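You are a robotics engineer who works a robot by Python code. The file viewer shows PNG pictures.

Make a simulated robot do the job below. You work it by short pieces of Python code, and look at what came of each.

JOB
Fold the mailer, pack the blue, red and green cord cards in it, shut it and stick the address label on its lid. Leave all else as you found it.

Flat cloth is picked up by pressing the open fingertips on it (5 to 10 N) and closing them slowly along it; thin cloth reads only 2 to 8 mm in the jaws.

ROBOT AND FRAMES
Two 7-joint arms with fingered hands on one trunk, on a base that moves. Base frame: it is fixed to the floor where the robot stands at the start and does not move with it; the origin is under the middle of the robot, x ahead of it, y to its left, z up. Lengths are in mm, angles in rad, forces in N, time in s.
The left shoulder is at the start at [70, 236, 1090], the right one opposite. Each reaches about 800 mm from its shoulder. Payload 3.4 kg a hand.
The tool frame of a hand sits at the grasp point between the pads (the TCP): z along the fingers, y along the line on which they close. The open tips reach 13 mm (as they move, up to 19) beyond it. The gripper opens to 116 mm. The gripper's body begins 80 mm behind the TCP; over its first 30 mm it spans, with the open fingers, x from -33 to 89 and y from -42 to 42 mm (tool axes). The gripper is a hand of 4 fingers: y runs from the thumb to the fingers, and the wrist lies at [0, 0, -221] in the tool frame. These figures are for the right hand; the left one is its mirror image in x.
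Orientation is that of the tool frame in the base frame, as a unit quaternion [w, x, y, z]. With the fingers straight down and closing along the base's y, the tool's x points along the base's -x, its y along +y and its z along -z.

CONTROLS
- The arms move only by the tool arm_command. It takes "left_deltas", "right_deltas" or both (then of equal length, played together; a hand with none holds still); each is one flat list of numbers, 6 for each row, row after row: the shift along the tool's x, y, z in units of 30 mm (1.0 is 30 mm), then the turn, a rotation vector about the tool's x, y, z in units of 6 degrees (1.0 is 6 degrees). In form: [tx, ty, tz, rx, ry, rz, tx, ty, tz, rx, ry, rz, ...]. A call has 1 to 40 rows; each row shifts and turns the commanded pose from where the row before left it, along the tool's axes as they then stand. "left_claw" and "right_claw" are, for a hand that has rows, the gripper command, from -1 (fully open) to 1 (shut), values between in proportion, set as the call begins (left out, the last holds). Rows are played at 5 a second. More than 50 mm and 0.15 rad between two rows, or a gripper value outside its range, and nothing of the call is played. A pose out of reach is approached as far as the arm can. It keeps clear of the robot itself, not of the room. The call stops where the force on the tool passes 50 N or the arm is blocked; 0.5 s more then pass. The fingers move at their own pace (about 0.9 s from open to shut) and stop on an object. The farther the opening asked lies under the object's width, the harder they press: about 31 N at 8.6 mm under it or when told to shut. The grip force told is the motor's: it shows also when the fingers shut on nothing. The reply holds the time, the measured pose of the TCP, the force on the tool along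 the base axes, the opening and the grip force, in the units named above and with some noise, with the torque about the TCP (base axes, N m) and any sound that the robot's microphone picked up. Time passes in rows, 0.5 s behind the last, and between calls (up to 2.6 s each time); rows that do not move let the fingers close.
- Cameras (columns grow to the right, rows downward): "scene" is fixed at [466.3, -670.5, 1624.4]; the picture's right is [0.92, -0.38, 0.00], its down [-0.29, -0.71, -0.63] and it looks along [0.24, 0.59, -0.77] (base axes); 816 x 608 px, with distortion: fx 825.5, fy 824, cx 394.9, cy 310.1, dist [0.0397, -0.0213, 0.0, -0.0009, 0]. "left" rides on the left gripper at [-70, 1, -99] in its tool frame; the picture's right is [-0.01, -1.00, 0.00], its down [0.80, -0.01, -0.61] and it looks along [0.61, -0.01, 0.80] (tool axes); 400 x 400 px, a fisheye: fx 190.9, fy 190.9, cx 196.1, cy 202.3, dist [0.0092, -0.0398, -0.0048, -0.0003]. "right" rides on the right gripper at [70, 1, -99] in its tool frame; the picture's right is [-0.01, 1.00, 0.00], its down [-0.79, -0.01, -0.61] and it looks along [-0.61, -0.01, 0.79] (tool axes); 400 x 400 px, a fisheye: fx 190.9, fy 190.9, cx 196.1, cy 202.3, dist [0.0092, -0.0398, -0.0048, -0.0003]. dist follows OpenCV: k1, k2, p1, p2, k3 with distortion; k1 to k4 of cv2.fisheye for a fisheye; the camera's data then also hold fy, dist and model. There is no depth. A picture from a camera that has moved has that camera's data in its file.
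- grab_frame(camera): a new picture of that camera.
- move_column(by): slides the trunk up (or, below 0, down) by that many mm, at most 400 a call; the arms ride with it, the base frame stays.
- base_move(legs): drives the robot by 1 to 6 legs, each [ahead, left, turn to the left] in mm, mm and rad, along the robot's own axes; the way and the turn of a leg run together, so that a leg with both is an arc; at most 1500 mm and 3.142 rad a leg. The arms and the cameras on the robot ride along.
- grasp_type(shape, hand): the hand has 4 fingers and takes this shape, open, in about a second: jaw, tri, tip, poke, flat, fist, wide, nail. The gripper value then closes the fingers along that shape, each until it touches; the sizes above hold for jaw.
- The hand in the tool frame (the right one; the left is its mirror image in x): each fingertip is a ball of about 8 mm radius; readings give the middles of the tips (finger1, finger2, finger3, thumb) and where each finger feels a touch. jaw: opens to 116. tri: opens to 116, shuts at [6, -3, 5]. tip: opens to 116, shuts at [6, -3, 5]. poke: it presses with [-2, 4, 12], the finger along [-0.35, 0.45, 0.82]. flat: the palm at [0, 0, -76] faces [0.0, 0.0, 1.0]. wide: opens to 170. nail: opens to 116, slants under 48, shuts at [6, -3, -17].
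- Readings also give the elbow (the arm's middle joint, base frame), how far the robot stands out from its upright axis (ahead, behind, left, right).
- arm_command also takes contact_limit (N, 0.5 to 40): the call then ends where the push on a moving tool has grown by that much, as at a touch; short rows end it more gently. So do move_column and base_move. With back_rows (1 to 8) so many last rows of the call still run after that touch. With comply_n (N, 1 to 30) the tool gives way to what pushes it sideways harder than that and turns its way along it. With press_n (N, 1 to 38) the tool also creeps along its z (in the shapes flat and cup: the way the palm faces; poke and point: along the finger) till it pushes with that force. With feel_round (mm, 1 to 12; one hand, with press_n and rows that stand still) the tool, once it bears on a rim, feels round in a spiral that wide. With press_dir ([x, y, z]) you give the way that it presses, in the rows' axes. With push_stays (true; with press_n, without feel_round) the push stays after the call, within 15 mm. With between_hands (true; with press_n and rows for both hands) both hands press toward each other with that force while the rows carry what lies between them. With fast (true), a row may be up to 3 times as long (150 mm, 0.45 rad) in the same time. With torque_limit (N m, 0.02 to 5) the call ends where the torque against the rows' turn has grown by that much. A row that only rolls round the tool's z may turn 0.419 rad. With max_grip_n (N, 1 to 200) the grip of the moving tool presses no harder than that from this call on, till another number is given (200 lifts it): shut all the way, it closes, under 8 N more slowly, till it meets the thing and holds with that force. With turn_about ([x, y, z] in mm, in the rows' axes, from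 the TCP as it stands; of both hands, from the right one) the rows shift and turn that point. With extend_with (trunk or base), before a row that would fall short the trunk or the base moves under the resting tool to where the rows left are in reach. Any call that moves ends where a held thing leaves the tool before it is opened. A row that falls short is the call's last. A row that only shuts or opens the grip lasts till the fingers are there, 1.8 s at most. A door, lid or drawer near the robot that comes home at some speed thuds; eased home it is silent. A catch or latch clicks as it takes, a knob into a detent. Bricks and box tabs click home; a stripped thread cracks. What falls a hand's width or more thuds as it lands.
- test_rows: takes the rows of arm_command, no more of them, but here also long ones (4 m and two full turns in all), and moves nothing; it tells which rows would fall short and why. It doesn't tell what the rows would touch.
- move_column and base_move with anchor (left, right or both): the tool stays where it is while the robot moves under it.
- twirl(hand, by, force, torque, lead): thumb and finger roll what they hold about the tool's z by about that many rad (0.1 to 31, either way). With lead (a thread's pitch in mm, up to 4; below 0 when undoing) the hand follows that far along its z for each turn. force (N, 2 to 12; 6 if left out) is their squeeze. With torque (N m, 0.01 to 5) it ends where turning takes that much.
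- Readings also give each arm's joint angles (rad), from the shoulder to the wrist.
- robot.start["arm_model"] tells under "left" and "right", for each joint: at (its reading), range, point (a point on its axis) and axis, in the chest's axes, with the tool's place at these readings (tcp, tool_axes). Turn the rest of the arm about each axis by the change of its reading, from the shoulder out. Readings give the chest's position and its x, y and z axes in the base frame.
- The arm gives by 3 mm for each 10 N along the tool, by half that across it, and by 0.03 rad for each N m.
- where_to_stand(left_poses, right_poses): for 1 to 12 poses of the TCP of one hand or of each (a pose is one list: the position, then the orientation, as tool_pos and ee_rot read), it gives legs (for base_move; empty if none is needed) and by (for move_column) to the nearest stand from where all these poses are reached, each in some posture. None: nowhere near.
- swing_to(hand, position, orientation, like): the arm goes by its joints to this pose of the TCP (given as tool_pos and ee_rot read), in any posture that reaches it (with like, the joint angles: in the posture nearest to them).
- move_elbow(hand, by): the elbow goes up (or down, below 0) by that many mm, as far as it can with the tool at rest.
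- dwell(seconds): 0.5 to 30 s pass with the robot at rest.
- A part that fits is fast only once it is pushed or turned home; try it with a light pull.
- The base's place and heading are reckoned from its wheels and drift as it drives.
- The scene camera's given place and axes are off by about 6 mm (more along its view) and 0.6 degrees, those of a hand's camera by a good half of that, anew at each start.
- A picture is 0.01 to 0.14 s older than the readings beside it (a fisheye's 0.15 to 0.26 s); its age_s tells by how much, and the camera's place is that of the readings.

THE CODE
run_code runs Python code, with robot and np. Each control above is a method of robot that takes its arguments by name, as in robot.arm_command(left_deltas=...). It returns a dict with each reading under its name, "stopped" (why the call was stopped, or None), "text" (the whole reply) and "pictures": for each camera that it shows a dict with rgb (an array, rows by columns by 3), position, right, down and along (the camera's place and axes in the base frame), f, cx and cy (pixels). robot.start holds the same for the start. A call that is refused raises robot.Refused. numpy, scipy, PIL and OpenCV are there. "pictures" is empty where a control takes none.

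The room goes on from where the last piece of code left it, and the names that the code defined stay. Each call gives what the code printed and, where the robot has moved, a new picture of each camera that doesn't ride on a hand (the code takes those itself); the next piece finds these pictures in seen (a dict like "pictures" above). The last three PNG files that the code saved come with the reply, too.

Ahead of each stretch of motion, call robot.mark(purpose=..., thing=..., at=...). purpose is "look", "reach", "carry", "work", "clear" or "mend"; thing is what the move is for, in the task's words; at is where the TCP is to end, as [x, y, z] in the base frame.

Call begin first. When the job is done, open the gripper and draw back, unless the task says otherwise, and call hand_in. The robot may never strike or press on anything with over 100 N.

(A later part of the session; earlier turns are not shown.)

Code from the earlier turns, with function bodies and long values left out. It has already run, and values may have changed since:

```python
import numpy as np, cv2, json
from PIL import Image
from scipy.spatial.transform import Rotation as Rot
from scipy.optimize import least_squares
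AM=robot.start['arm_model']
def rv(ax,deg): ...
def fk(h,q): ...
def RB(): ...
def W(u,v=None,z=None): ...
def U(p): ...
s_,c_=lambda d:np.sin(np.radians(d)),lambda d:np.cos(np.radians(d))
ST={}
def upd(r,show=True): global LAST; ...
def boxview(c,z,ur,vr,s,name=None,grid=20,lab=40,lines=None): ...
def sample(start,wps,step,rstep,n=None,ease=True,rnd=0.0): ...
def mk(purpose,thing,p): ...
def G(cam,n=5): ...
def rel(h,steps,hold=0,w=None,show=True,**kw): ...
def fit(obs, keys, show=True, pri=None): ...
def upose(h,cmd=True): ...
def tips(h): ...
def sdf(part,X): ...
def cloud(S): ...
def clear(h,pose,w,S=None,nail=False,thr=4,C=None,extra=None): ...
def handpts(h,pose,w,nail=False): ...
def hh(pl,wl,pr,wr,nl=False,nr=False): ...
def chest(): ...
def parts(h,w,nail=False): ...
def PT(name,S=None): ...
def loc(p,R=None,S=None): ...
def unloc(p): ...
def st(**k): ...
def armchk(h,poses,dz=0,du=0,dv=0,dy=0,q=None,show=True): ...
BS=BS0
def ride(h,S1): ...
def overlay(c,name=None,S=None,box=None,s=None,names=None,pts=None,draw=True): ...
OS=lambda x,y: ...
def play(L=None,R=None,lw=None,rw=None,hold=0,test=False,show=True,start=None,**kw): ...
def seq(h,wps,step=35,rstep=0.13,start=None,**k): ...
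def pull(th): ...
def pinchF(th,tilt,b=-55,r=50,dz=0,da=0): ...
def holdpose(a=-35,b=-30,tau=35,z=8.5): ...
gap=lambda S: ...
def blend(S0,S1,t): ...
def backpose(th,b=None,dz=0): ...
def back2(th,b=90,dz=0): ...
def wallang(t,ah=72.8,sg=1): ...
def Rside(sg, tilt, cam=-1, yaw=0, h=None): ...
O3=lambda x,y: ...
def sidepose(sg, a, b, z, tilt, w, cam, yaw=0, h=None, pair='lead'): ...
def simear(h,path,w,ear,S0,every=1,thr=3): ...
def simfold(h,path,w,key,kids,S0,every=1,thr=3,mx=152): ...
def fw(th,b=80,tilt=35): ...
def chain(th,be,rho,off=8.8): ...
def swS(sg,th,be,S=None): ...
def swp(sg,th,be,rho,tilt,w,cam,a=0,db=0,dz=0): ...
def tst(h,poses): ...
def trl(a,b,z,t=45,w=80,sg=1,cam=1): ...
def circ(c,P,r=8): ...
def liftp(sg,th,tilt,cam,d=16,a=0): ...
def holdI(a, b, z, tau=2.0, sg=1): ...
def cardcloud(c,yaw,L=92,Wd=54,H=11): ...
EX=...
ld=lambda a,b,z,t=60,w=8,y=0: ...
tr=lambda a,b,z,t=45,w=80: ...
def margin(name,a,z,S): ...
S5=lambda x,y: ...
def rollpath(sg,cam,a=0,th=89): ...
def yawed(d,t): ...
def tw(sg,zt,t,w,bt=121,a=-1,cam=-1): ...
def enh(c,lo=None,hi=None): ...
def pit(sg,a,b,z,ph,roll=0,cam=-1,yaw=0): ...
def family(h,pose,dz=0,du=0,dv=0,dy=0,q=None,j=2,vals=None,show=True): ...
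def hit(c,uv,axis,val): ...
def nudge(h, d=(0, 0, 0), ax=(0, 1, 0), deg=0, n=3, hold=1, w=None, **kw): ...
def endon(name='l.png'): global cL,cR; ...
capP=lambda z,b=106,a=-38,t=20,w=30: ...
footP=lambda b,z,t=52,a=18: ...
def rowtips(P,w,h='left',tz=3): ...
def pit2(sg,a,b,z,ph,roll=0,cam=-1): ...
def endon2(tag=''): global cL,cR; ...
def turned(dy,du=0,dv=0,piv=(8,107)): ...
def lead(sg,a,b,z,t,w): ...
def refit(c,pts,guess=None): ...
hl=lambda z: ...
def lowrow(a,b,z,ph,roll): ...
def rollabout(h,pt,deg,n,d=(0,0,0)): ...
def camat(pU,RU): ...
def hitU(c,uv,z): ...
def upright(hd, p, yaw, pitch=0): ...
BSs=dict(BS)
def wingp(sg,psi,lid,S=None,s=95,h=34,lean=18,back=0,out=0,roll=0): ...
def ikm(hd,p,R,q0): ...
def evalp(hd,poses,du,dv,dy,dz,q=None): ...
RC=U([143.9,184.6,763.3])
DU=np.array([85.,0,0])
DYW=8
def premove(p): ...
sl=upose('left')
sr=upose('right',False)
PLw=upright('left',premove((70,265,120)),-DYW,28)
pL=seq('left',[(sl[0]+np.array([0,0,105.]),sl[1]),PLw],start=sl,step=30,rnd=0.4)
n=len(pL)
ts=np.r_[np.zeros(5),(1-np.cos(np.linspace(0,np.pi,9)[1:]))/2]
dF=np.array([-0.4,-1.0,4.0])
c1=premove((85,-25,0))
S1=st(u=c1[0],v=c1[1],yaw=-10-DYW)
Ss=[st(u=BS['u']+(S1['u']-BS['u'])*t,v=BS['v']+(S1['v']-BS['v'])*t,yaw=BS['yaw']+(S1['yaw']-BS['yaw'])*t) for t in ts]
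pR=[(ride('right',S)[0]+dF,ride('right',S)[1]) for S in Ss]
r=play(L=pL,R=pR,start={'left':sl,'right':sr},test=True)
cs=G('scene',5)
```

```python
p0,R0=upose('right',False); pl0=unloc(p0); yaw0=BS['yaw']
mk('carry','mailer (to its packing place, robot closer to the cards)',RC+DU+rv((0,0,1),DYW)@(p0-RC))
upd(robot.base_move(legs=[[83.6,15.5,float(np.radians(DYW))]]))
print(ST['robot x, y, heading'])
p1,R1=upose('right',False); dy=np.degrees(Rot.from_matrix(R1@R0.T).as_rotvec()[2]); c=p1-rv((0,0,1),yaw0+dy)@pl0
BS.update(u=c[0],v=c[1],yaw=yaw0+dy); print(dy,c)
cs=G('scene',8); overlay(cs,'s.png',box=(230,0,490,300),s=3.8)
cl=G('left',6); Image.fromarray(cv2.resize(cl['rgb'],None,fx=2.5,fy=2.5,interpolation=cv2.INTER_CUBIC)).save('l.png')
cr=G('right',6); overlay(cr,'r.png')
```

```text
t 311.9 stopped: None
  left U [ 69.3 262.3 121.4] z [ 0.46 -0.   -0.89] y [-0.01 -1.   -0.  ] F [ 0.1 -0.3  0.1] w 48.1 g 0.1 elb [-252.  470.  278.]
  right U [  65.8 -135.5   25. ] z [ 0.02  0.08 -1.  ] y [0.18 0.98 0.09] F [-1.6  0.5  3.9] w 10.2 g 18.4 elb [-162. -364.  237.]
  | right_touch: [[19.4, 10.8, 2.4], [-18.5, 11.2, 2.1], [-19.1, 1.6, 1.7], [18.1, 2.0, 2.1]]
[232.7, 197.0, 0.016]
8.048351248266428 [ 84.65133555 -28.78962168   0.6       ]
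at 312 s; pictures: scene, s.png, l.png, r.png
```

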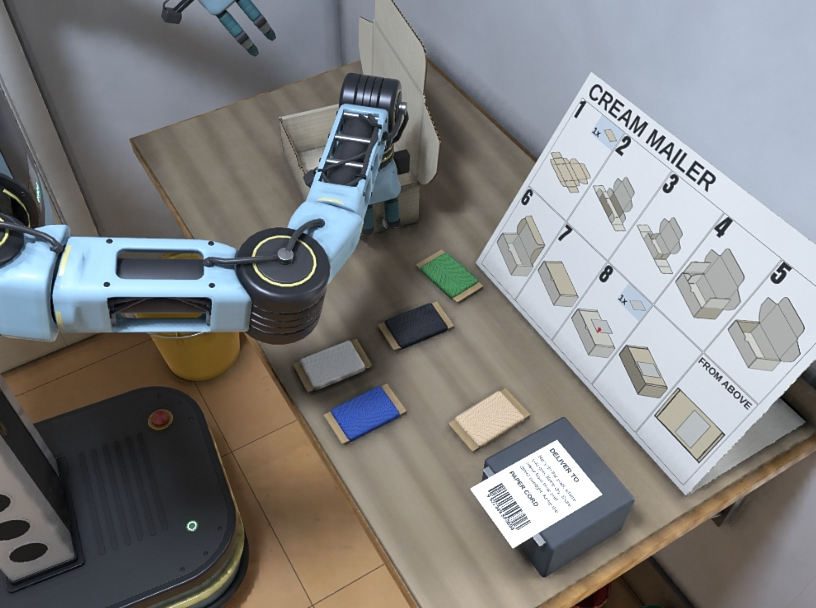

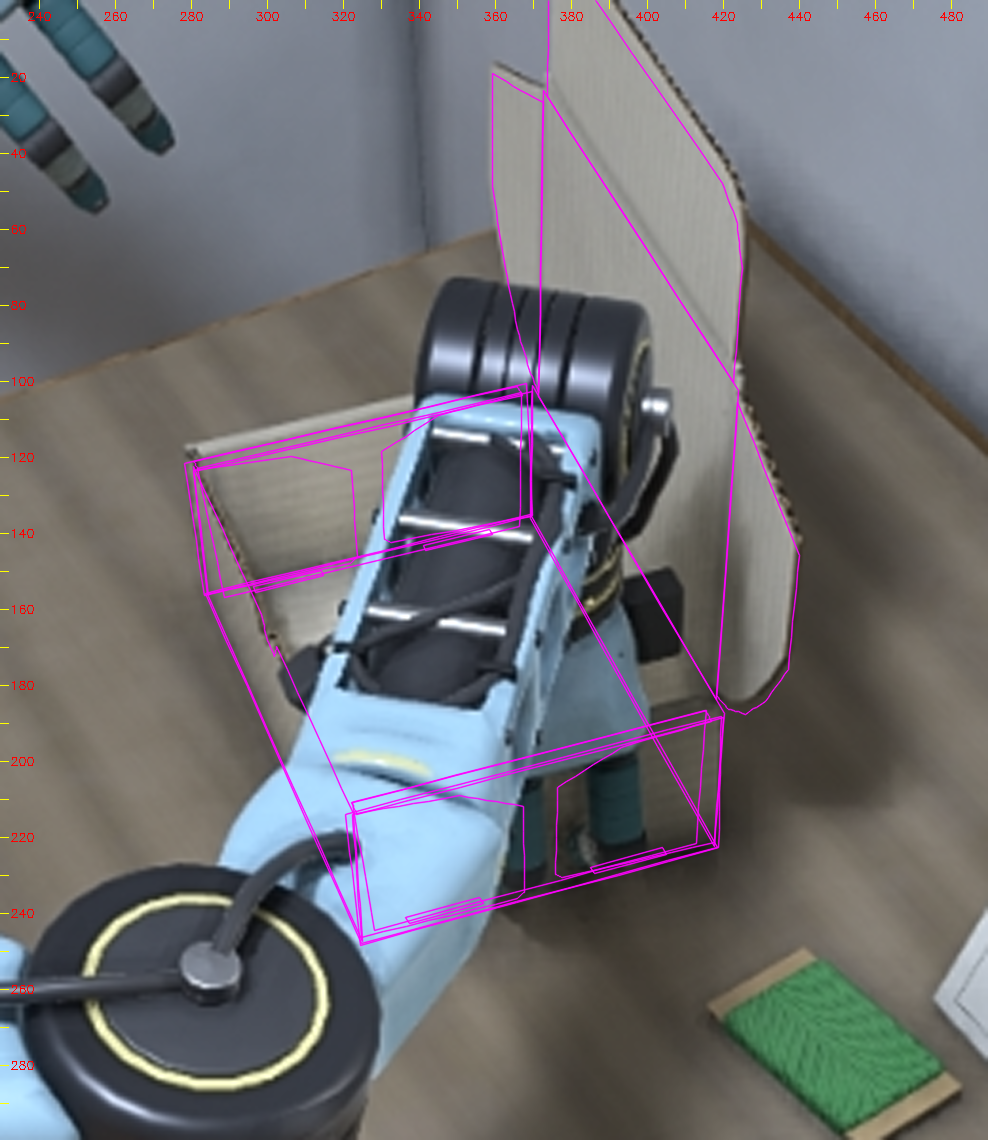

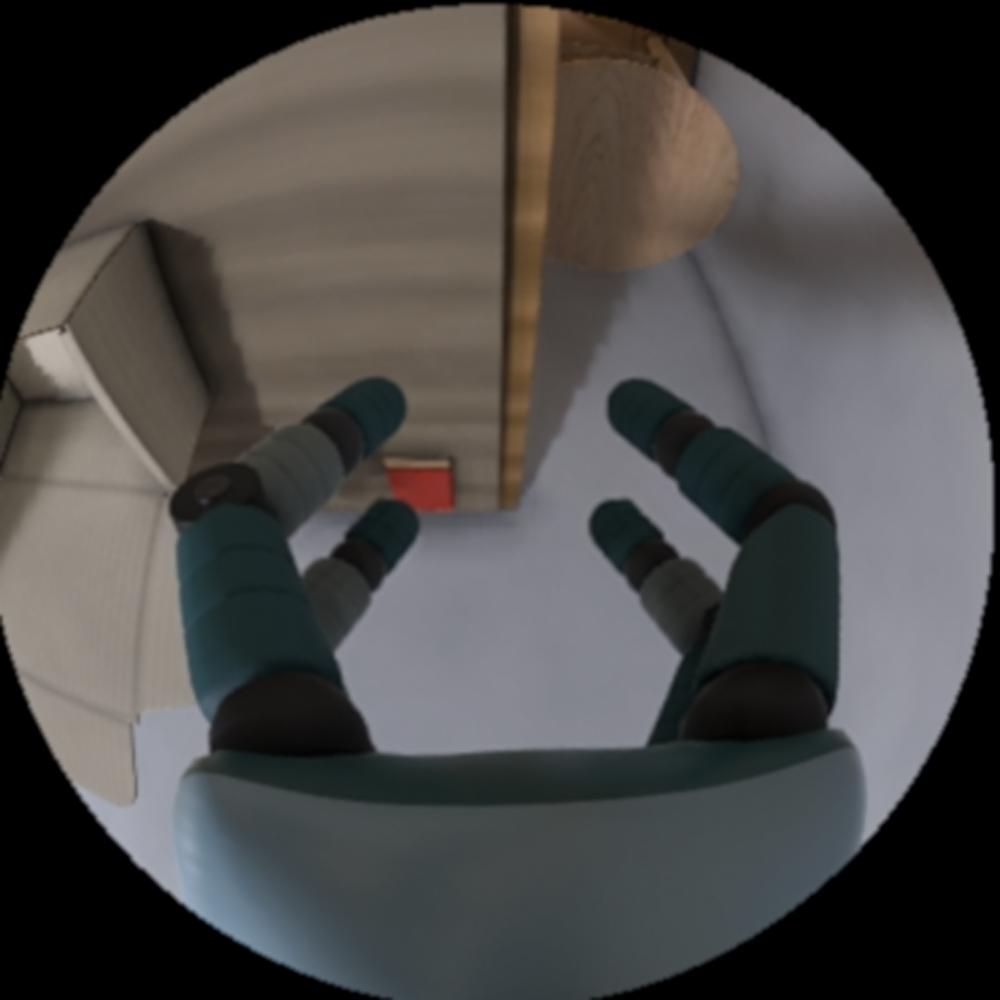

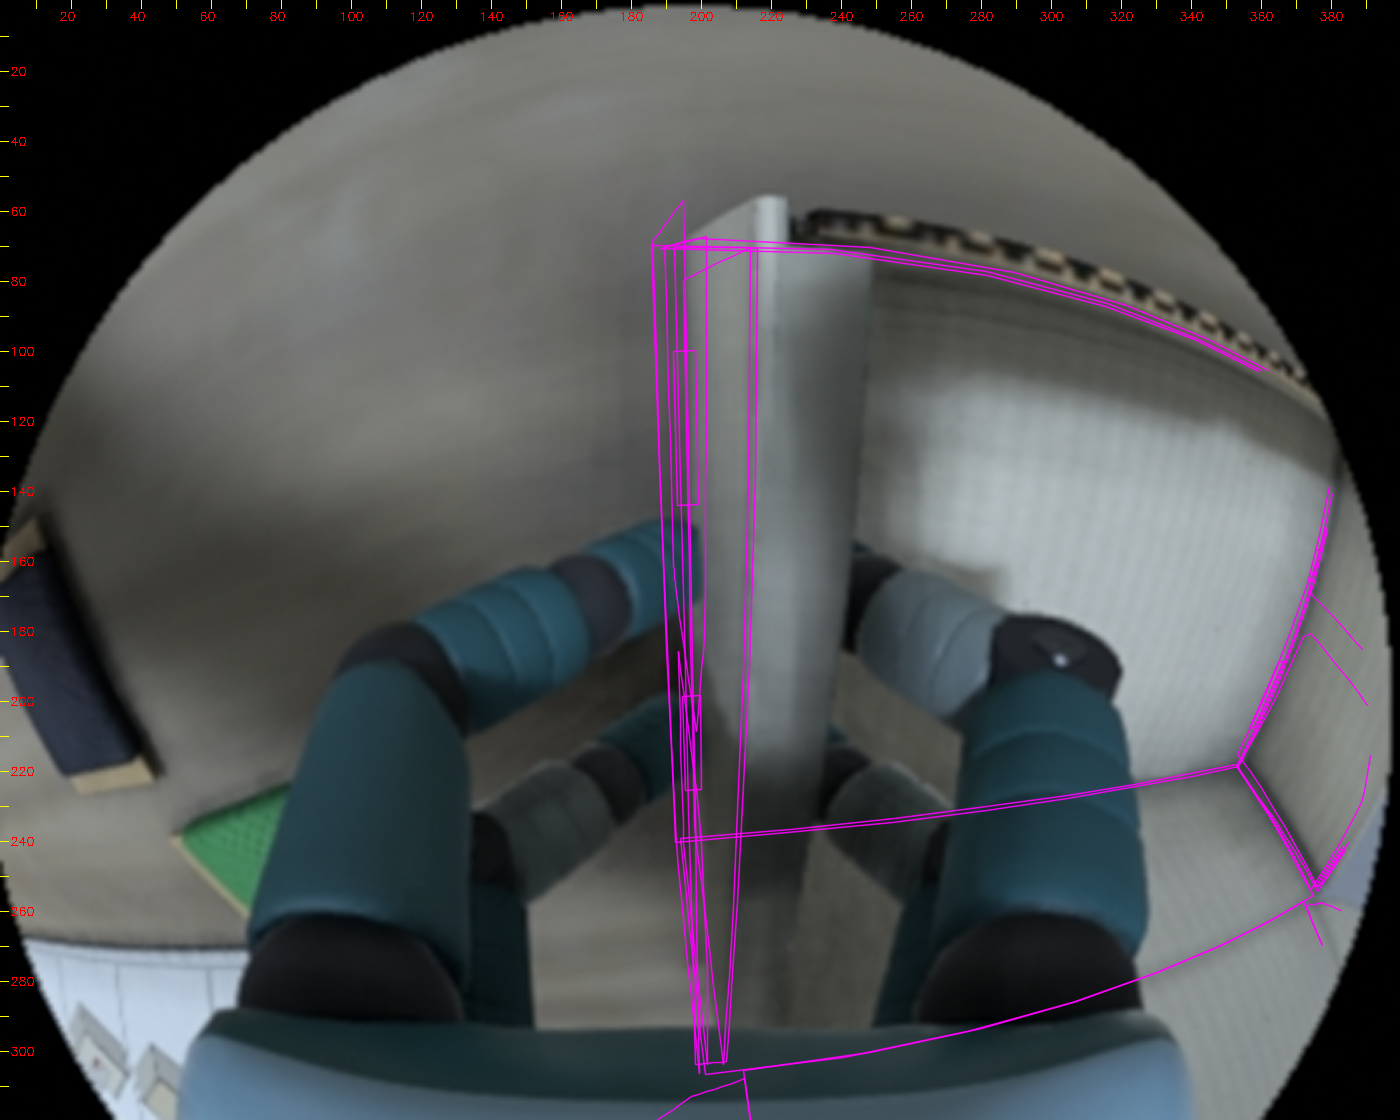

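```python
c0=loc((0,6.5,0))[0]; BS.update(u=c0[0],v=c0[1],F=89.5)
def pitched(hd,pt,yaw,pitch):
    # pose with the middle of the camera-side (lower) pair of tips at pt
    R=upright(hd,(0,0,0),yaw,pitch)[1]; return np.array(pt,float)-R@np.array([19 if hd=='right' else -19,0,5.]),R
EX['red']=cardcloud((303,201),-1)
for ph in(25,30,35,40): print(ph,tst('left',[pitched('left',(280,205,50),-1,ph),pitched('left',(305,201,7),-1,ph)])[:150])
sl=upose('left',False); sr=upose('right')
pL=seq('left',[pitched('left',(180,240,95),-1,32),pitched('left',(285,203,48),-1,35)],start=sl,step=30,rnd=0.8)
pR=seq('right',[(sr[0]+np.array([0,0,92.]),sr[1]),upright('right',(-60,-350,100),-2),upright('right',(-95.5,-404.5,56),0)],start=sr,step=36,rnd=0.5)
print(len(pL),len(pR))
for P in pL: print(P[0].round(),clear('left',P,66,thr=30,extra=EX)[:2])
for P in pR: print(P[0].round(),clear('right',P,66,thr=18,extra=EX)[:2])
play(L=pL,R=pR,start={'left':sl,'right':sr},test=True); armchk('left',pL[::2]); armchk('right',pR[::3])
```

```text
25 left hand would fall short: row 2 (row 2: the arm is stretched; short by 13.0 mm and 0.0 rad; the last pose is in reach with the trunk moved by -50.0 
30 every row is in reach
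35 every row is in reach
40 every row is in reach
10 13
[ 83. 260. 120.] []
[110. 255. 117.] []
[136. 250. 115.] []
[163. 245. 112.] []
[190. 240. 108.] []
[214. 232. 100.] []
[238. 224.  89.] []
[262. 215.  79.] []
[286. 207.  68.] []
[298. 203.  63.] []
[  66. -136.   41.] []
[  66. -136.   76.] []
[  64. -138.  108.] []
[  51. -162.  114.] []
[  33. -192.  112.] []
[  15. -222.  109.] []
[  -2. -252.  107.] []
[ -20. -282.  105.] []
[ -38. -312.  103.] []
[ -55. -342.  100.] []
[ -72. -368.   85.] []
[ -88. -392.   66.] []
[ -96. -404.   56.] []
13 rows: ['every row is in reach', 'left fingertips at the last pose, as now bent (base frame): [[936.0, 476.0, 812.0], [966.0, 481.0, 834.0], [959.0, 545.0, 834.0], [928.0, 541.0, 813.0]]', 'right fingertips at the last pose, as now bent (base frame): [[613.0, -130.0, 818.0], [651.0, -125.0, 817.0], [654.0, -145.0, 818.0], [617.0, -150.0, 818.0]]']
  e 0.0 [ 1.15  1.35 -1.05  2.11 -1.96  1.38  2.42] elb [-242.  466.  273.] wr [-22. 260. 315.]
  e 0.0 [ 1.18  1.19 -1.08  1.91 -2.03  1.36  2.36] elb [-205.  445.  259.] wr [ 26. 251. 307.]
  e 0.0 [ 1.21  1.03 -1.11  1.69 -2.1   1.32  2.29] elb [-172.  417.  249.] wr [ 73. 242. 296.]
  e 0.0 [ 1.23  0.86 -1.14  1.45 -2.16  1.24  2.22] elb [-143.  383.  240.] wr [117. 226. 275.]
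  e 0.0 [ 1.26  0.67 -1.17  1.15 -2.19  1.13  2.14] elb [-116.  339.  234.] wr [160. 209. 250.]
  e 0.0 [ 1.36  0.39 -1.38  1.37  1.41 -1.57 -0.55] elb [-161. -361.  247.] wr [  63. -154.  262.]
  e 0.0 [ 1.46  0.49 -1.31  1.48  1.5  -1.71 -0.55] elb [-168. -385.  277.] wr [  48. -178.  335.]
  e 0.0 [ 1.42  0.83 -1.28  1.79  1.53 -1.73 -0.65] elb [-228. -459.  273.] wr [  -4. -261.  328.]
  e 0.0 [ 1.38  1.18 -1.27  1.98  1.56 -1.71 -0.85] elb [-308. -508.  280.] wr [ -55. -343.  321.]
  e 0.0 [ 1.29  1.43 -1.33  2.05  1.52 -1.55 -1.07] elb [-375. -526.  285.] wr [ -95. -404.  277.]
at 312 s; pictures: scene
```

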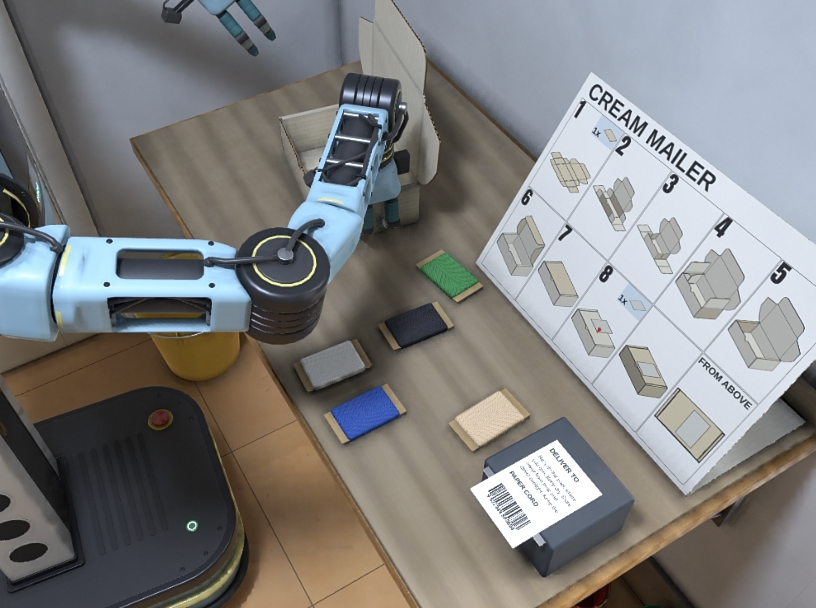

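```python
pL=seq('left',[pitched('left',(180,240,95),-1,31),pitched('left',(288,203,45),-1,32)],start=sl,step=24,rnd=0.8)
pR=[sr]+pR
mk('reach','blue cord card (right hand) and red cord card (left hand)',pR[-1][0])
play(L=pL,R=pR,lw=70,rw=66,start={'left':sl,'right':sr},max_grip_n=16)
cs=G('scene',8); overlay(cs,'s.png',box=(230,0,490,300),s=3.8)
cl=G('left',8); cr=G('right',8)
a=boxview(cr,9,(-160,-30),(-470,-330),5,grid=10,lab=20); b=boxview(cl,9,(240,370),(130,270),5,grid=10,lab=20)
Image.fromarray(np.hstack([a,b])).save('a.png')
Image.fromarray(np.hstack([cv2.resize(c['rgb'],None,fx=2,fy=2,interpolation=cv2.INTER_CUBIC) for c in(cr,cl)])).save('h.png')
```

```text
t 316.4 stopped: None
  left U [301.  202.6  60.8] z [ 0.53 -0.01 -0.85] y [-0.02 -1.    0.  ] F [0.1 0.1 0. ] w 68.4 g 0.1 elb [-105.  311.  236.]
  right U [ -97.4 -403.7   54.9] z [ 0.  0. -1.] y [0. 1. 0.] F [0.  0.2 0.5] w 65.8 g 0.1 elb [-378. -528.  285.]
  | left joints allow a turn about the tool's z of: [5.061, -1.047]
  | right joints allow a turn about the tool's z of: [4.014, -1.92]
at 316 s; pictures: scene, s.png, a.png, h.png
```

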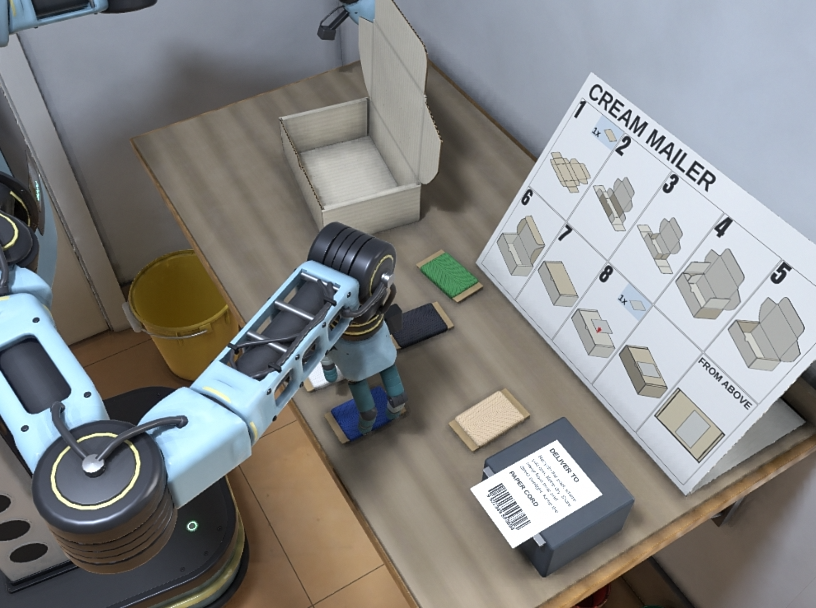

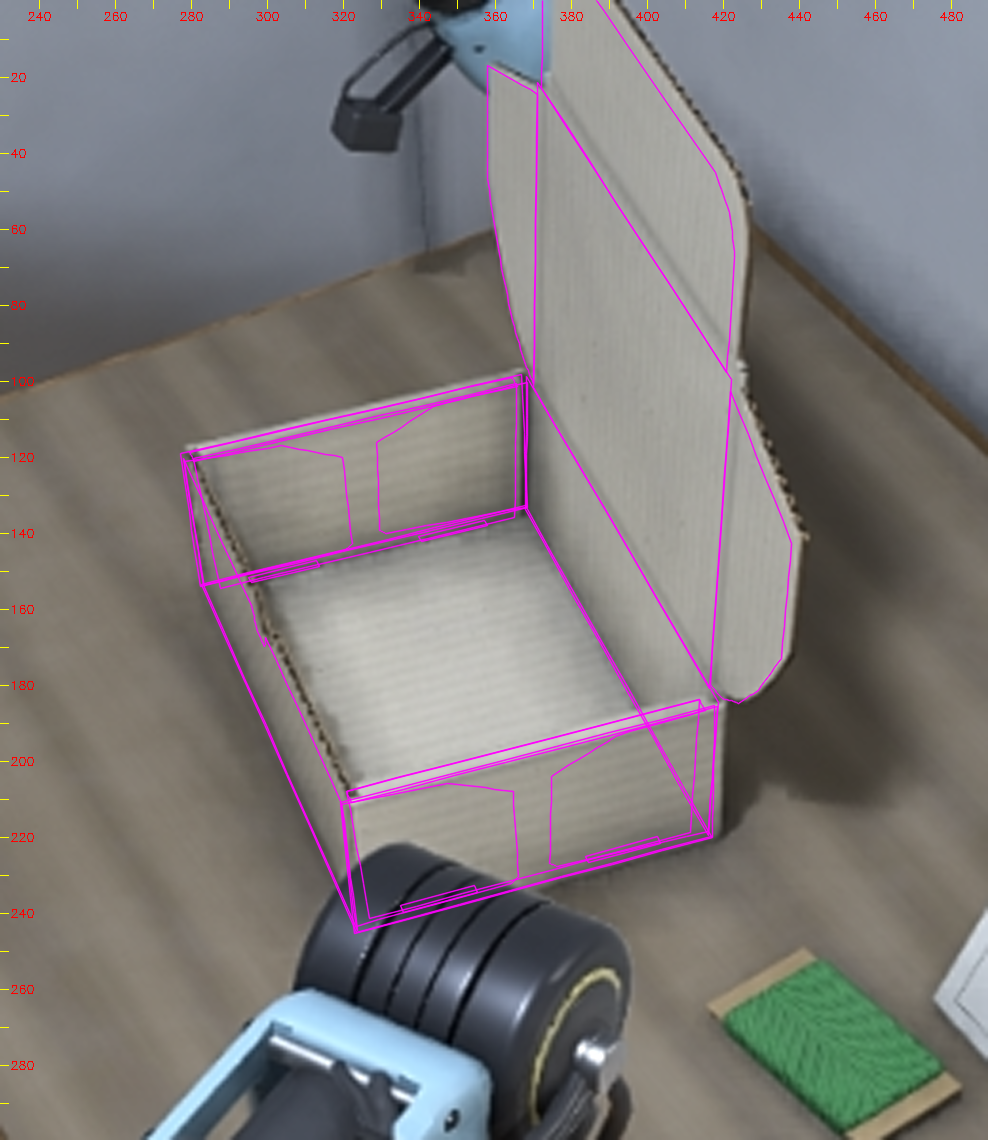

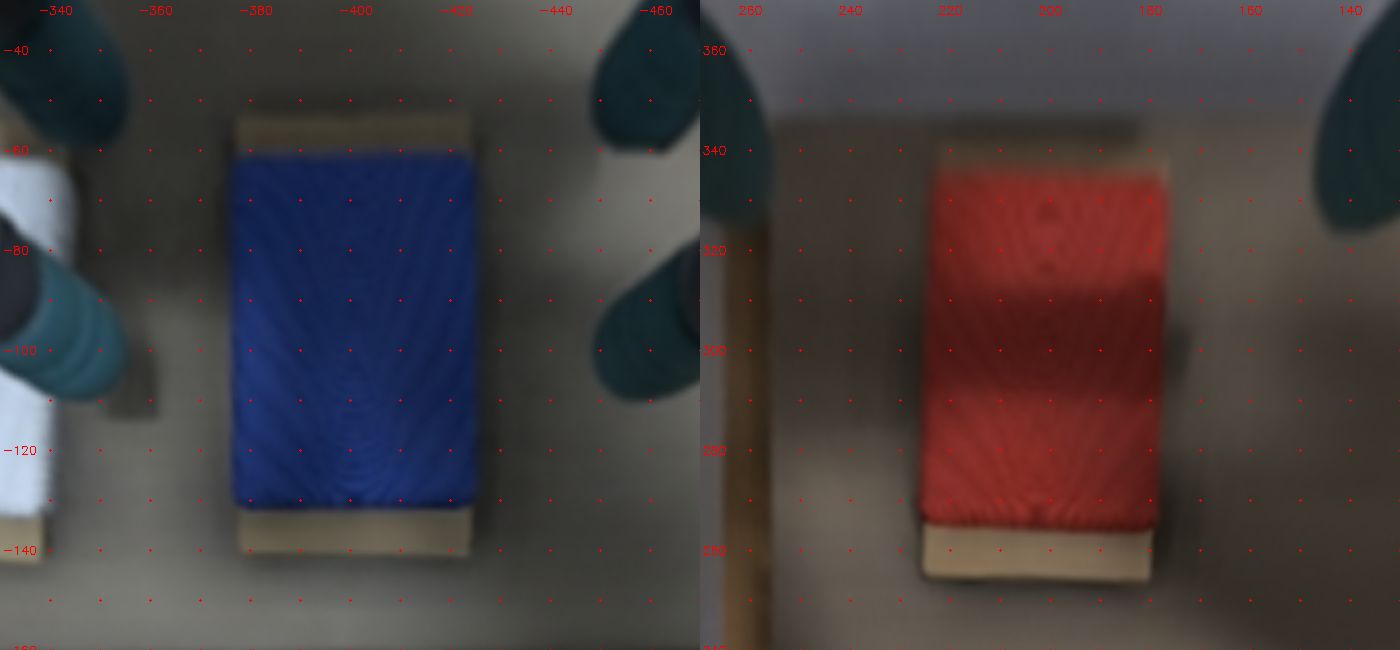

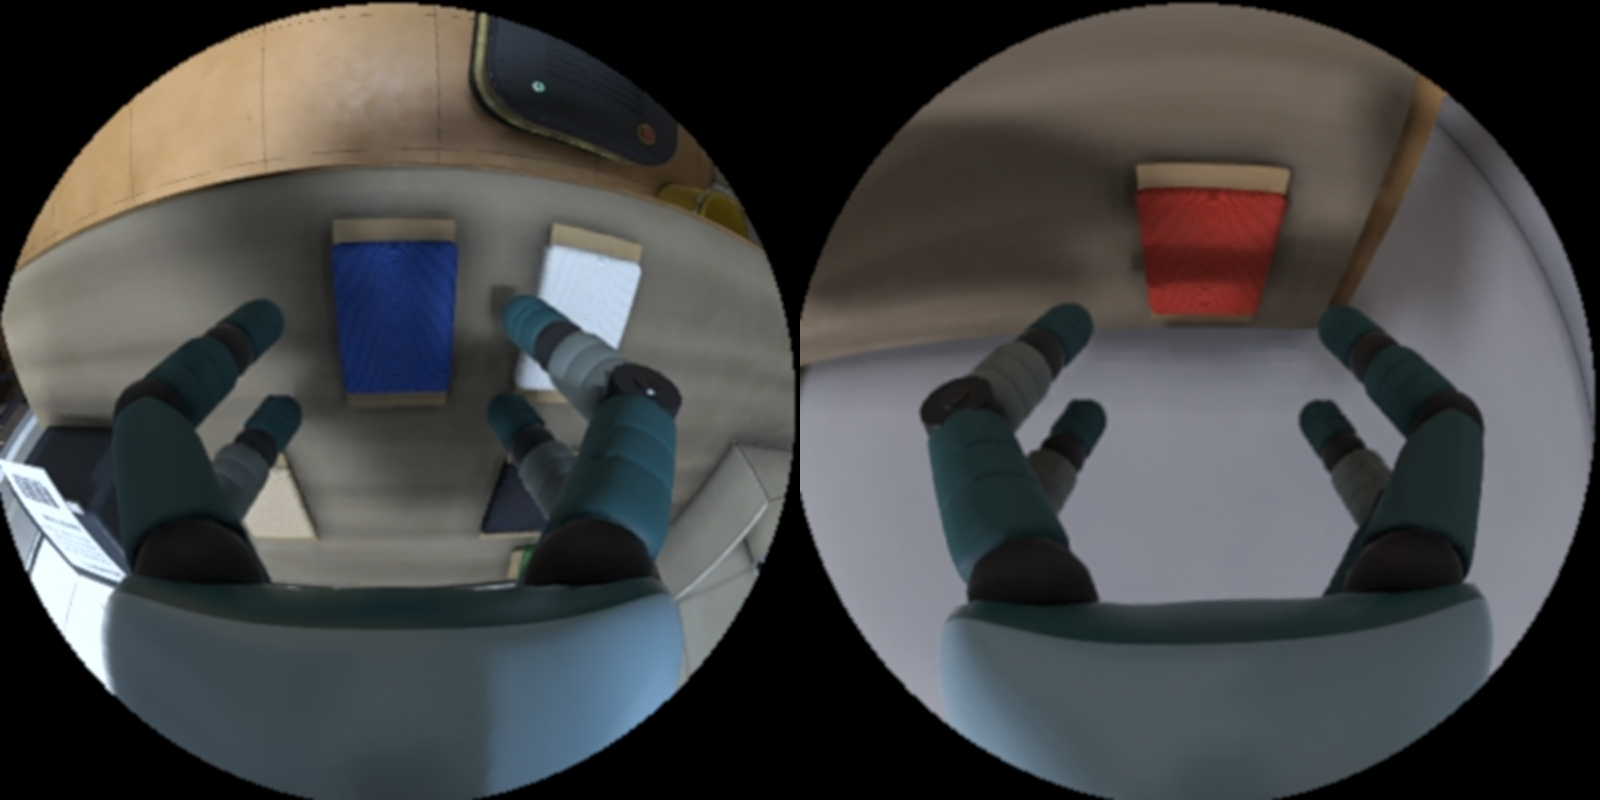

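```python
fit([(cs,(278.3,117),'oL',(-73.5,179)),(cs,(420,184.6),'oR',(73.5,-179)),(cs,(419.3,219.5),'base',(73.5,-111.3)),(cs,(321.5,209.5),'oR',(-73.5,-179)),(cs,(367.5,97),'oL',(73.5,179))],['u','v','yaw'])
sl=upose('left',False); sr=upose('right',False)
GL=pitched('left',(302,201.5,7.3),-1.5,32); GR=upright('right',(-96,-401.3,12.3),0)
pL=sample(sl,[GL],35,.13,n=5)[0]; pR=sample(sr,[GR],35,.13,n=5)[0]
mk('reach','blue cord card (right hand) and red cord card (left hand)',GR[0])
play(L=pL,R=pR,start={'left':sl,'right':sr})
print(tips('left').round(1),tips('right').round(1))
```

```text
{'u': 89.1, 'v': -21.7, 'yaw': -9.8} [1.8 1.2 0.9 0.4 1. ]
t 318.0 stopped: None
  left U [314.2 200.6  22. ] z [ 0.53 -0.01 -0.85] y [-0.03 -1.   -0.  ] F [-0.5  0.2  5.3] w 68.3 g 0.1 elb [-97. 287. 224.]
  right U [ -95.4 -401.4   14.2] z [ 0.   -0.01 -1.  ] y [ 0.    1.   -0.01] F [-0.6 -0.3  0.2] w 65.8 g 0.1 elb [-371. -528.  270.]
  | left_touch: [[-22.7, 47.6, 13.2], -, -, [-23.6, -46.1, 13.5]]
  | left joints allow a turn about the tool's z of: [5.061, -1.047]
  | right joints allow a turn about the tool's z of: [4.014, -1.92]
[[298.9 159.1   8.8]
 [331.2 156.6  28.5]
 [334.6 243.6  28. ]
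 [301.2 244.6   8.5]] [[-114.1 -360.3    9.1]
 [ -77.3 -360.4    9.5]
 [ -76.6 -442.5    9.5]
 [-113.4 -443.1   10.8]]
at 318 s; pictures: scene
```

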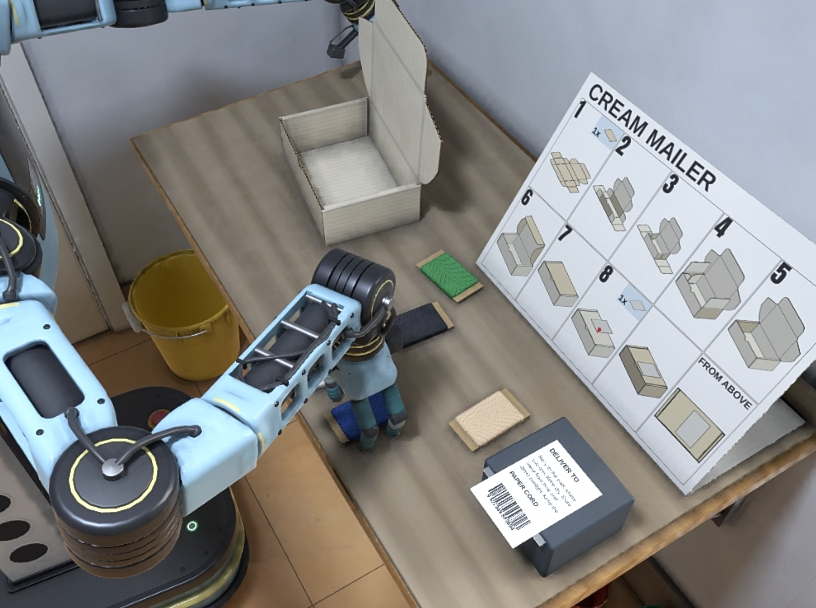

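```python
sl=upose('left',False); sr=upose('right',False)
mk('reach','blue cord card (right hand) and red cord card (left hand)',GR[0])
play(L=[(sl[0]+np.array([0,0,0.8]),sl[1])],R=[(sr[0]+np.array([0,0,-1.3]),sr[1])],lw=0,rw=0,hold=4,start={'left':sl,'right':sr},max_grip_n=12)
print(tips('left').round(1),tips('right').round(1))
cl=G('left',4); cr=G('right',4)
Image.fromarray(np.hstack([cv2.resize(c['rgb'],None,fx=2,fy=2,interpolation=cv2.INTER_CUBIC) for c in(cr,cl)])).save('h.png')
```

```text
t 319.7 stopped: None
  left U [315.4 201.9  22. ] z [ 0.53 -0.01 -0.85] y [-0.03 -1.   -0.  ] F [ 0.1 -0.1  3.1] w 36.9 g 0.0 elb [-95. 284. 223.]
  right U [ -96.2 -401.3   12.8] z [ 0.   -0.01 -1.  ] y [ 0.    1.   -0.01] F [-0.3 -0.3  0. ] w 45.1 g 11.6 elb [-374. -528.  266.]
  | left_mean force: [0.36, -0.38, 2.6]
  | left_touch: [[-22.6, 41.6, 11.3], -, -, [-18.0, -17.8, 4.2]]
  | right_mean force: [0.06, 0.11, 0.29]
  | right_touch: [[19.0, 26.0, 5.7], [-17.8, 26.5, 4.5], [-19.5, -24.0, 4.6], [17.3, -24.1, 3.9]]
  | left joints allow a turn about the tool's z of: [5.061, -1.047]
  | right joints allow a turn about the tool's z of: [4.014, -1.92]
[[300.8 162.6   7.6]
 [333.5 178.9  28.3]
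 [335.5 223.5  27.9]
 [303.4 226.8   7.8]] [[-115.2 -369.9    9. ]
 [ -76.7 -371.     8.3]
 [ -76.9 -431.4    8.2]
 [-114.5 -430.     9. ]]
at 320 s; pictures: scene, h.png
```

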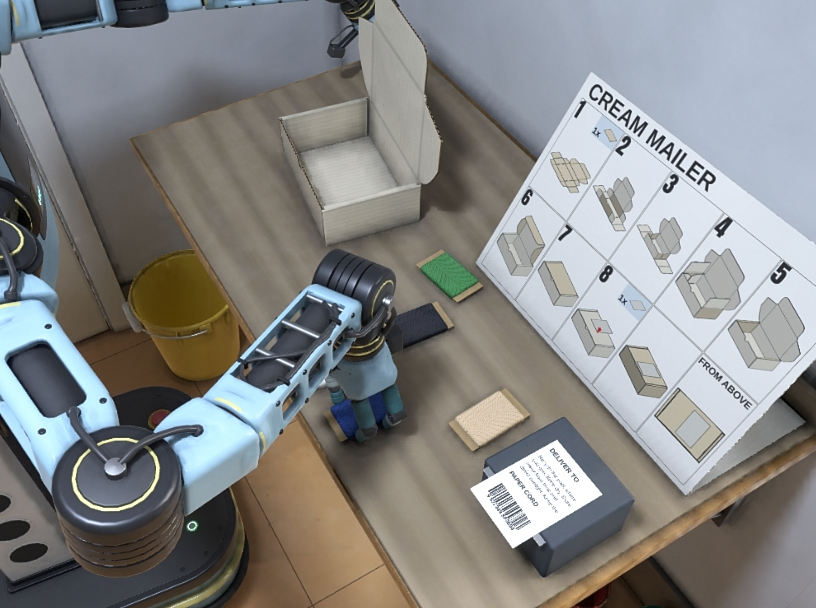

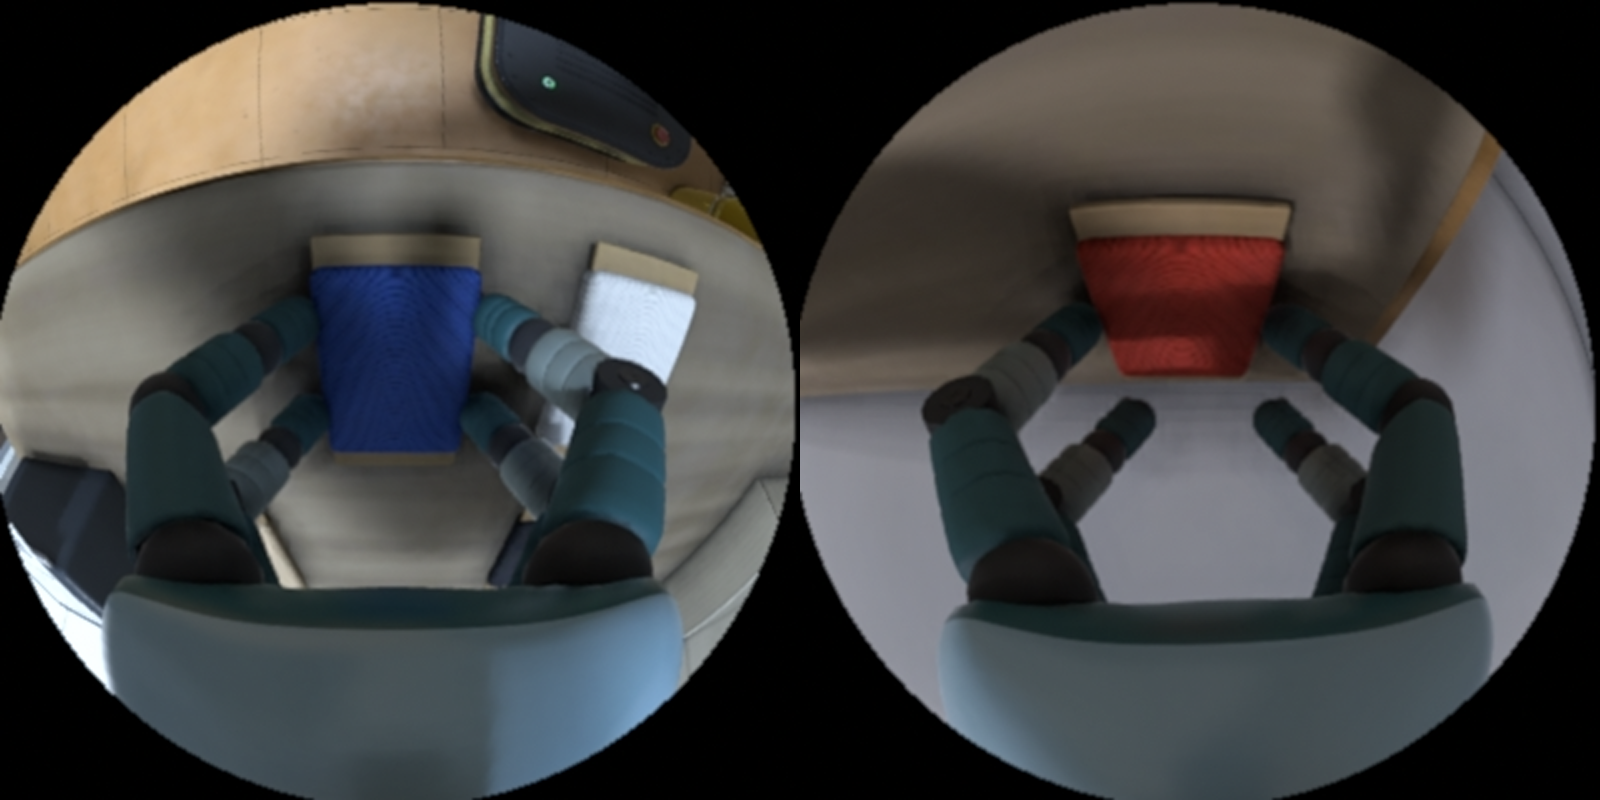

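```python
upd(robot.dwell(seconds=0.6)); print(tips('left').round(1))
sl=upose('left',False); sr=upose('right',False); yw=BS['yaw']
PB=upright('right',loc((5,0,12.8+2.3+0.8))[0],yw)
pR=seq('right',[(sr[0]+np.array([3,4,45.]),sr[1]),upright('right',(-10,-210,125),yw/2),upright('right',loc((5,-12,118))[0],yw),upright('right',loc((5,0,40))[0],yw)],start=sr,step=38,rnd=0.8)+[upright('right',loc((5,0,24))[0],yw),PB]
pL=seq('left',[(sl[0]+np.array([-12,6,45.]),sl[1]),pitched('left',(200,245,100),-3,32),pitched('left',(120,225,110),yw/2,32)],start=sl,step=20,rnd=0.8)
print(len(pL),len(pR))
E2={k:v for k,v in EX.items() if k not in('blue','red')}
def cardclear(P,hd,off=(0,0,8),S=None):
    g=np.array([(x,y,z) for x in np.linspace(-45,45,10) for y in(-25,0,25) for z in(-5,5)])+off
    X=P[0]+g@P[1].T; C=np.vstack([v for k,v in cloud(S or BS).items() if k not in('table','base')])
    return round(float(np.linalg.norm(X[:,None]-C[None],axis=2).min()),1)
for i,P in enumerate(pR): print(P[0].round(),clear('right',P,48,thr=15,extra=E2)[:2],cardclear(P,'right'),hh(pL[min(i,len(pL)-1)],40,P,48))
for P in pL: print(P[0].round(),clear('left',P,48,thr=30,extra=E2)[:2])
play(L=pL,R=pR,start={'left':sl,'right':sr},test=True)
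```

```text
t 320.3 stopped: None
  left U [315.4 201.6  22.1] z [ 0.53 -0.01 -0.85] y [-0.03 -1.   -0.  ] F [-0.1  0.7  4. ] w 31.8 g 0.0 elb [-95. 284. 223.]
  right U [ -96.2 -401.4   12.8] z [ 0.   -0.01 -1.  ] y [ 0.    1.   -0.01] F [-0.3 -0.6  0.1] w 45.1 g 11.5 elb [-374. -528.  266.]
  | left_mean force: [0.07, 0.26, 3.52]
  | left_touch: [[-22.5, 41.9, 12.1], -, -, -]
  | right_mean force: [-0.33, -0.04, 0.2]
  | right_touch: [[18.7, 25.8, 4.3], [-19.3, 25.7, 3.1], [-19.0, -23.7, 4.3], [17.4, -23.8, 4.1]]
[[301.2 163.1   7.7]
 [333.6 187.5  28.4]
 [334.3 215.3  28. ]
 [303.6 226.9   8.3]]
13 18
[ -95. -400.   31.] [] 261.1 (567.2, 'wrist')
[ -88. -386.   57.] [] 246.3 (552.2, 'wrist')
[ -76. -358.   72.] [] 217.5 (521.9, 'wrist')
[ -62. -327.   83.] [] 184.7 (488.1, 'wrist')
[ -48. -295.   94.] [] 152.5 (454.8, 'wrist')
[ -34. -264.  106.] [] 121.5 (422.3, 'wrist')
[ -20. -232.  117.] [] 93.2 (390.7, 'wrist')
[  -4. -201.  123.] [] 67.7 (358.2, 'wrist')
[  13. -170.  123.] [] 46.5 (319.0, 'f2p')
[  32. -138.  122.] [] 40.8 (272.9, 'f2p')
[  50. -107.  121.] [] 39.6 (229.0, 'f2p')
[ 68. -76. 120.] [] 43.0 (188.4, 'f1p')
[ 84. -47. 115.] [] 32.9 (153.1, 'f1p')
[ 92. -31.  93.] [] 26.9 (136.9, 'f1p')
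[ 94. -25.  58.] [] 24.9 (138.1, 'f1p')
[ 94. -23.  40.] [] 24.1 (142.1, 'f1p')
[ 94. -23.  24.] [(10.2, 'base', 'f1d'), (10.2, 'base', 'f2d')] 23.4 (146.6, 'body')
[ 94. -23.  16.] [(2.2, 'base', 'f1d'), (2.2, 'base', 'f2d')] 23.0 (146.6, 'body')
[313. 203.  32.] [(10.5, 'table', 'f1d'), (10.5, 'table', 'thd')]
[308. 205.  51.] [(29.3, 'table', 'f1d'), (29.5, 'table', 'thd')]
[299. 209.  66.] []
[285. 215.  77.] []
[268. 222.  86.] []
[252. 229.  94.] []
[235. 235. 103.] []
[218. 241. 111.] []
[200. 241. 116.] []
[181. 236. 118.] []
[162. 231. 121.] []
[143. 226. 123.] []
[133. 224. 124.] []
18 rows: ['every row is in reach', 'left fingertips at the last pose, as now bent (base frame): [[768.0, 469.0, 872.0], [798.0, 496.0, 893.0], [797.0, 523.0, 892.0], [766.0, 534.0, 872.0]]', 'right fingertips at the last pose, as now bent (base frame): [[754.0, 291.0, 776.0], [792.0, 290.0, 776.0], [790.0, 229.0, 775.0], [753.0, 231.0, 776.0]]']
at 320 s; pictures: scene
```

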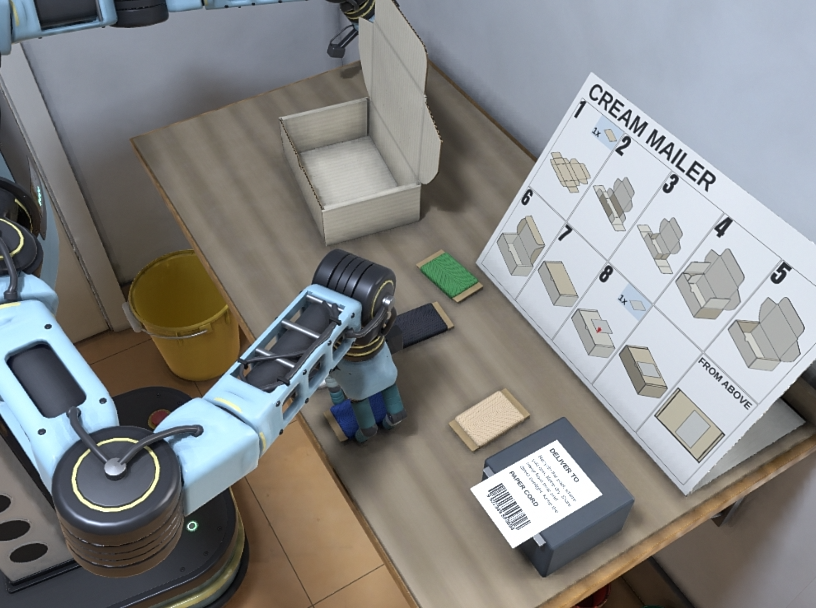

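```python
rel('left',[(0,0,1.2)],hold=3)
print(tips('left').round(1))
```

```text
t 321.3 stopped: None
  left U [316.  201.   23.1] z [ 0.53 -0.01 -0.85] y [-0.03 -1.   -0.  ] F [0.1 0.5 0.3] w 26.4 g 6.0 elb [-95. 284. 223.]
  right U [ -96.  -401.3   12.8] z [ 0.   -0.01 -1.  ] y [ 0.    1.   -0.01] F [-1.  -1.  -0.3] w 45.1 g 12.2 elb [-374. -528.  266.]
  | left_mean force: [0.14, -0.21, 0.71]
  | left_touch: [[-19.0, 31.9, 5.3], -, -, [-18.4, -18.2, 4.3]]
  | right_mean force: [-0.01, -0.03, 0.25]
  | right_touch: [[18.9, 25.9, 5.5], [-18.9, 26.0, 4.9], [-19.2, -24.7, 5.1], [18.1, -24.3, 3.6]]
  | left joints allow a turn about the tool's z of: [5.061, -1.047]
[[300.8 164.7   8.5]
 [333.9 194.8  30. ]
 [333.8 206.4  30. ]
 [303.8 225.4  10.4]]
at 321 s; pictures: scene
```

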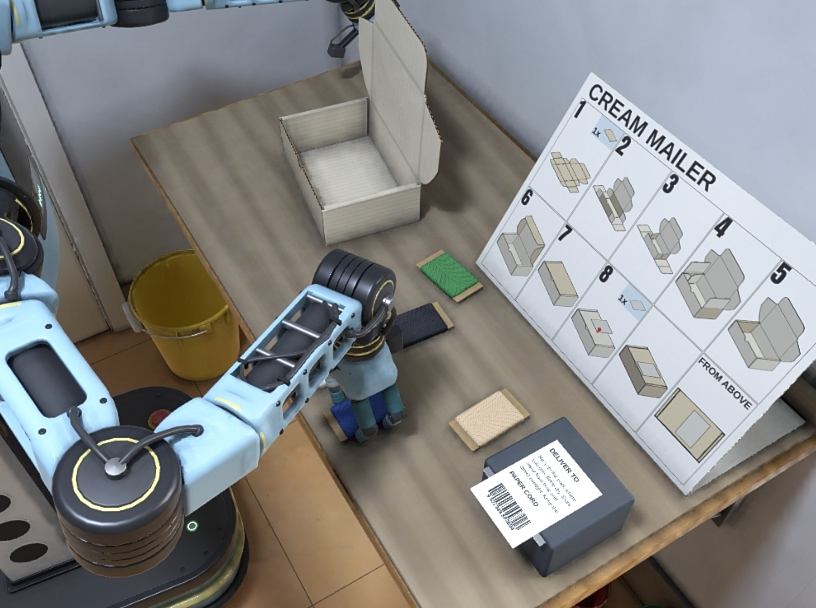

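```python
sl=upose('left',False); sr=upose('right',False)
pL=[sl]+seq('left',[(sl[0]+np.array([-12,6,45.]),sl[1]),pitched('left',(200,245,100),-3,32),pitched('left',(120,225,110),yw/2,32)],start=sl,step=18,rnd=0.8)
mk('carry','blue cord card (into the mailer); red cord card follows',PB[0])
play(L=pL,R=pR,start={'left':sl,'right':sr})
cl=G('left',4); cr=G('right',4)
Image.fromarray(np.hstack([cv2.resize(c['rgb'],None,fx=2,fy=2,interpolation=cv2.INTER_CUBIC) for c in(cr,cl)])).save('h.png')
print(unloc(tips('right')).round(1))
```

```text
t 326.4 stopped: None
  left U [131.9 225.  123.6] z [ 0.53 -0.04 -0.85] y [-0.08 -1.   -0.  ] F [-0.6  0.5  0.4] w 27.0 g 5.3 elb [-205.  441.  254.]
  right U [ 93.9 -22.1  16.2] z [ 0.  0. -1.] y [0.17 0.99 0.  ] F [ 0.5 -0.8 -0.3] w 45.1 g 12.3 elb [-139. -223.  246.]
  | left_touch: [[-18.7, 31.4, 3.8], -, -, [-19.1, -18.8, 4.4]]
  | right_touch: [[19.3, 25.9, 3.8], [-18.4, 26.6, 4.0], [-18.9, -24.0, 4.2], [18.7, -23.7, 4.3]]
  | left joints allow a turn about the tool's z of: [5.411, -0.698]
  | right joints allow a turn about the tool's z of: [3.665, -2.269]
[[-14.3  31.7  12.6]
 [ 24.2  30.9  11.9]
 [ 24.3 -29.5  11.4]
 [-13.4 -28.4  12.3]]
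at 326 s; pictures: scene, h.png
```

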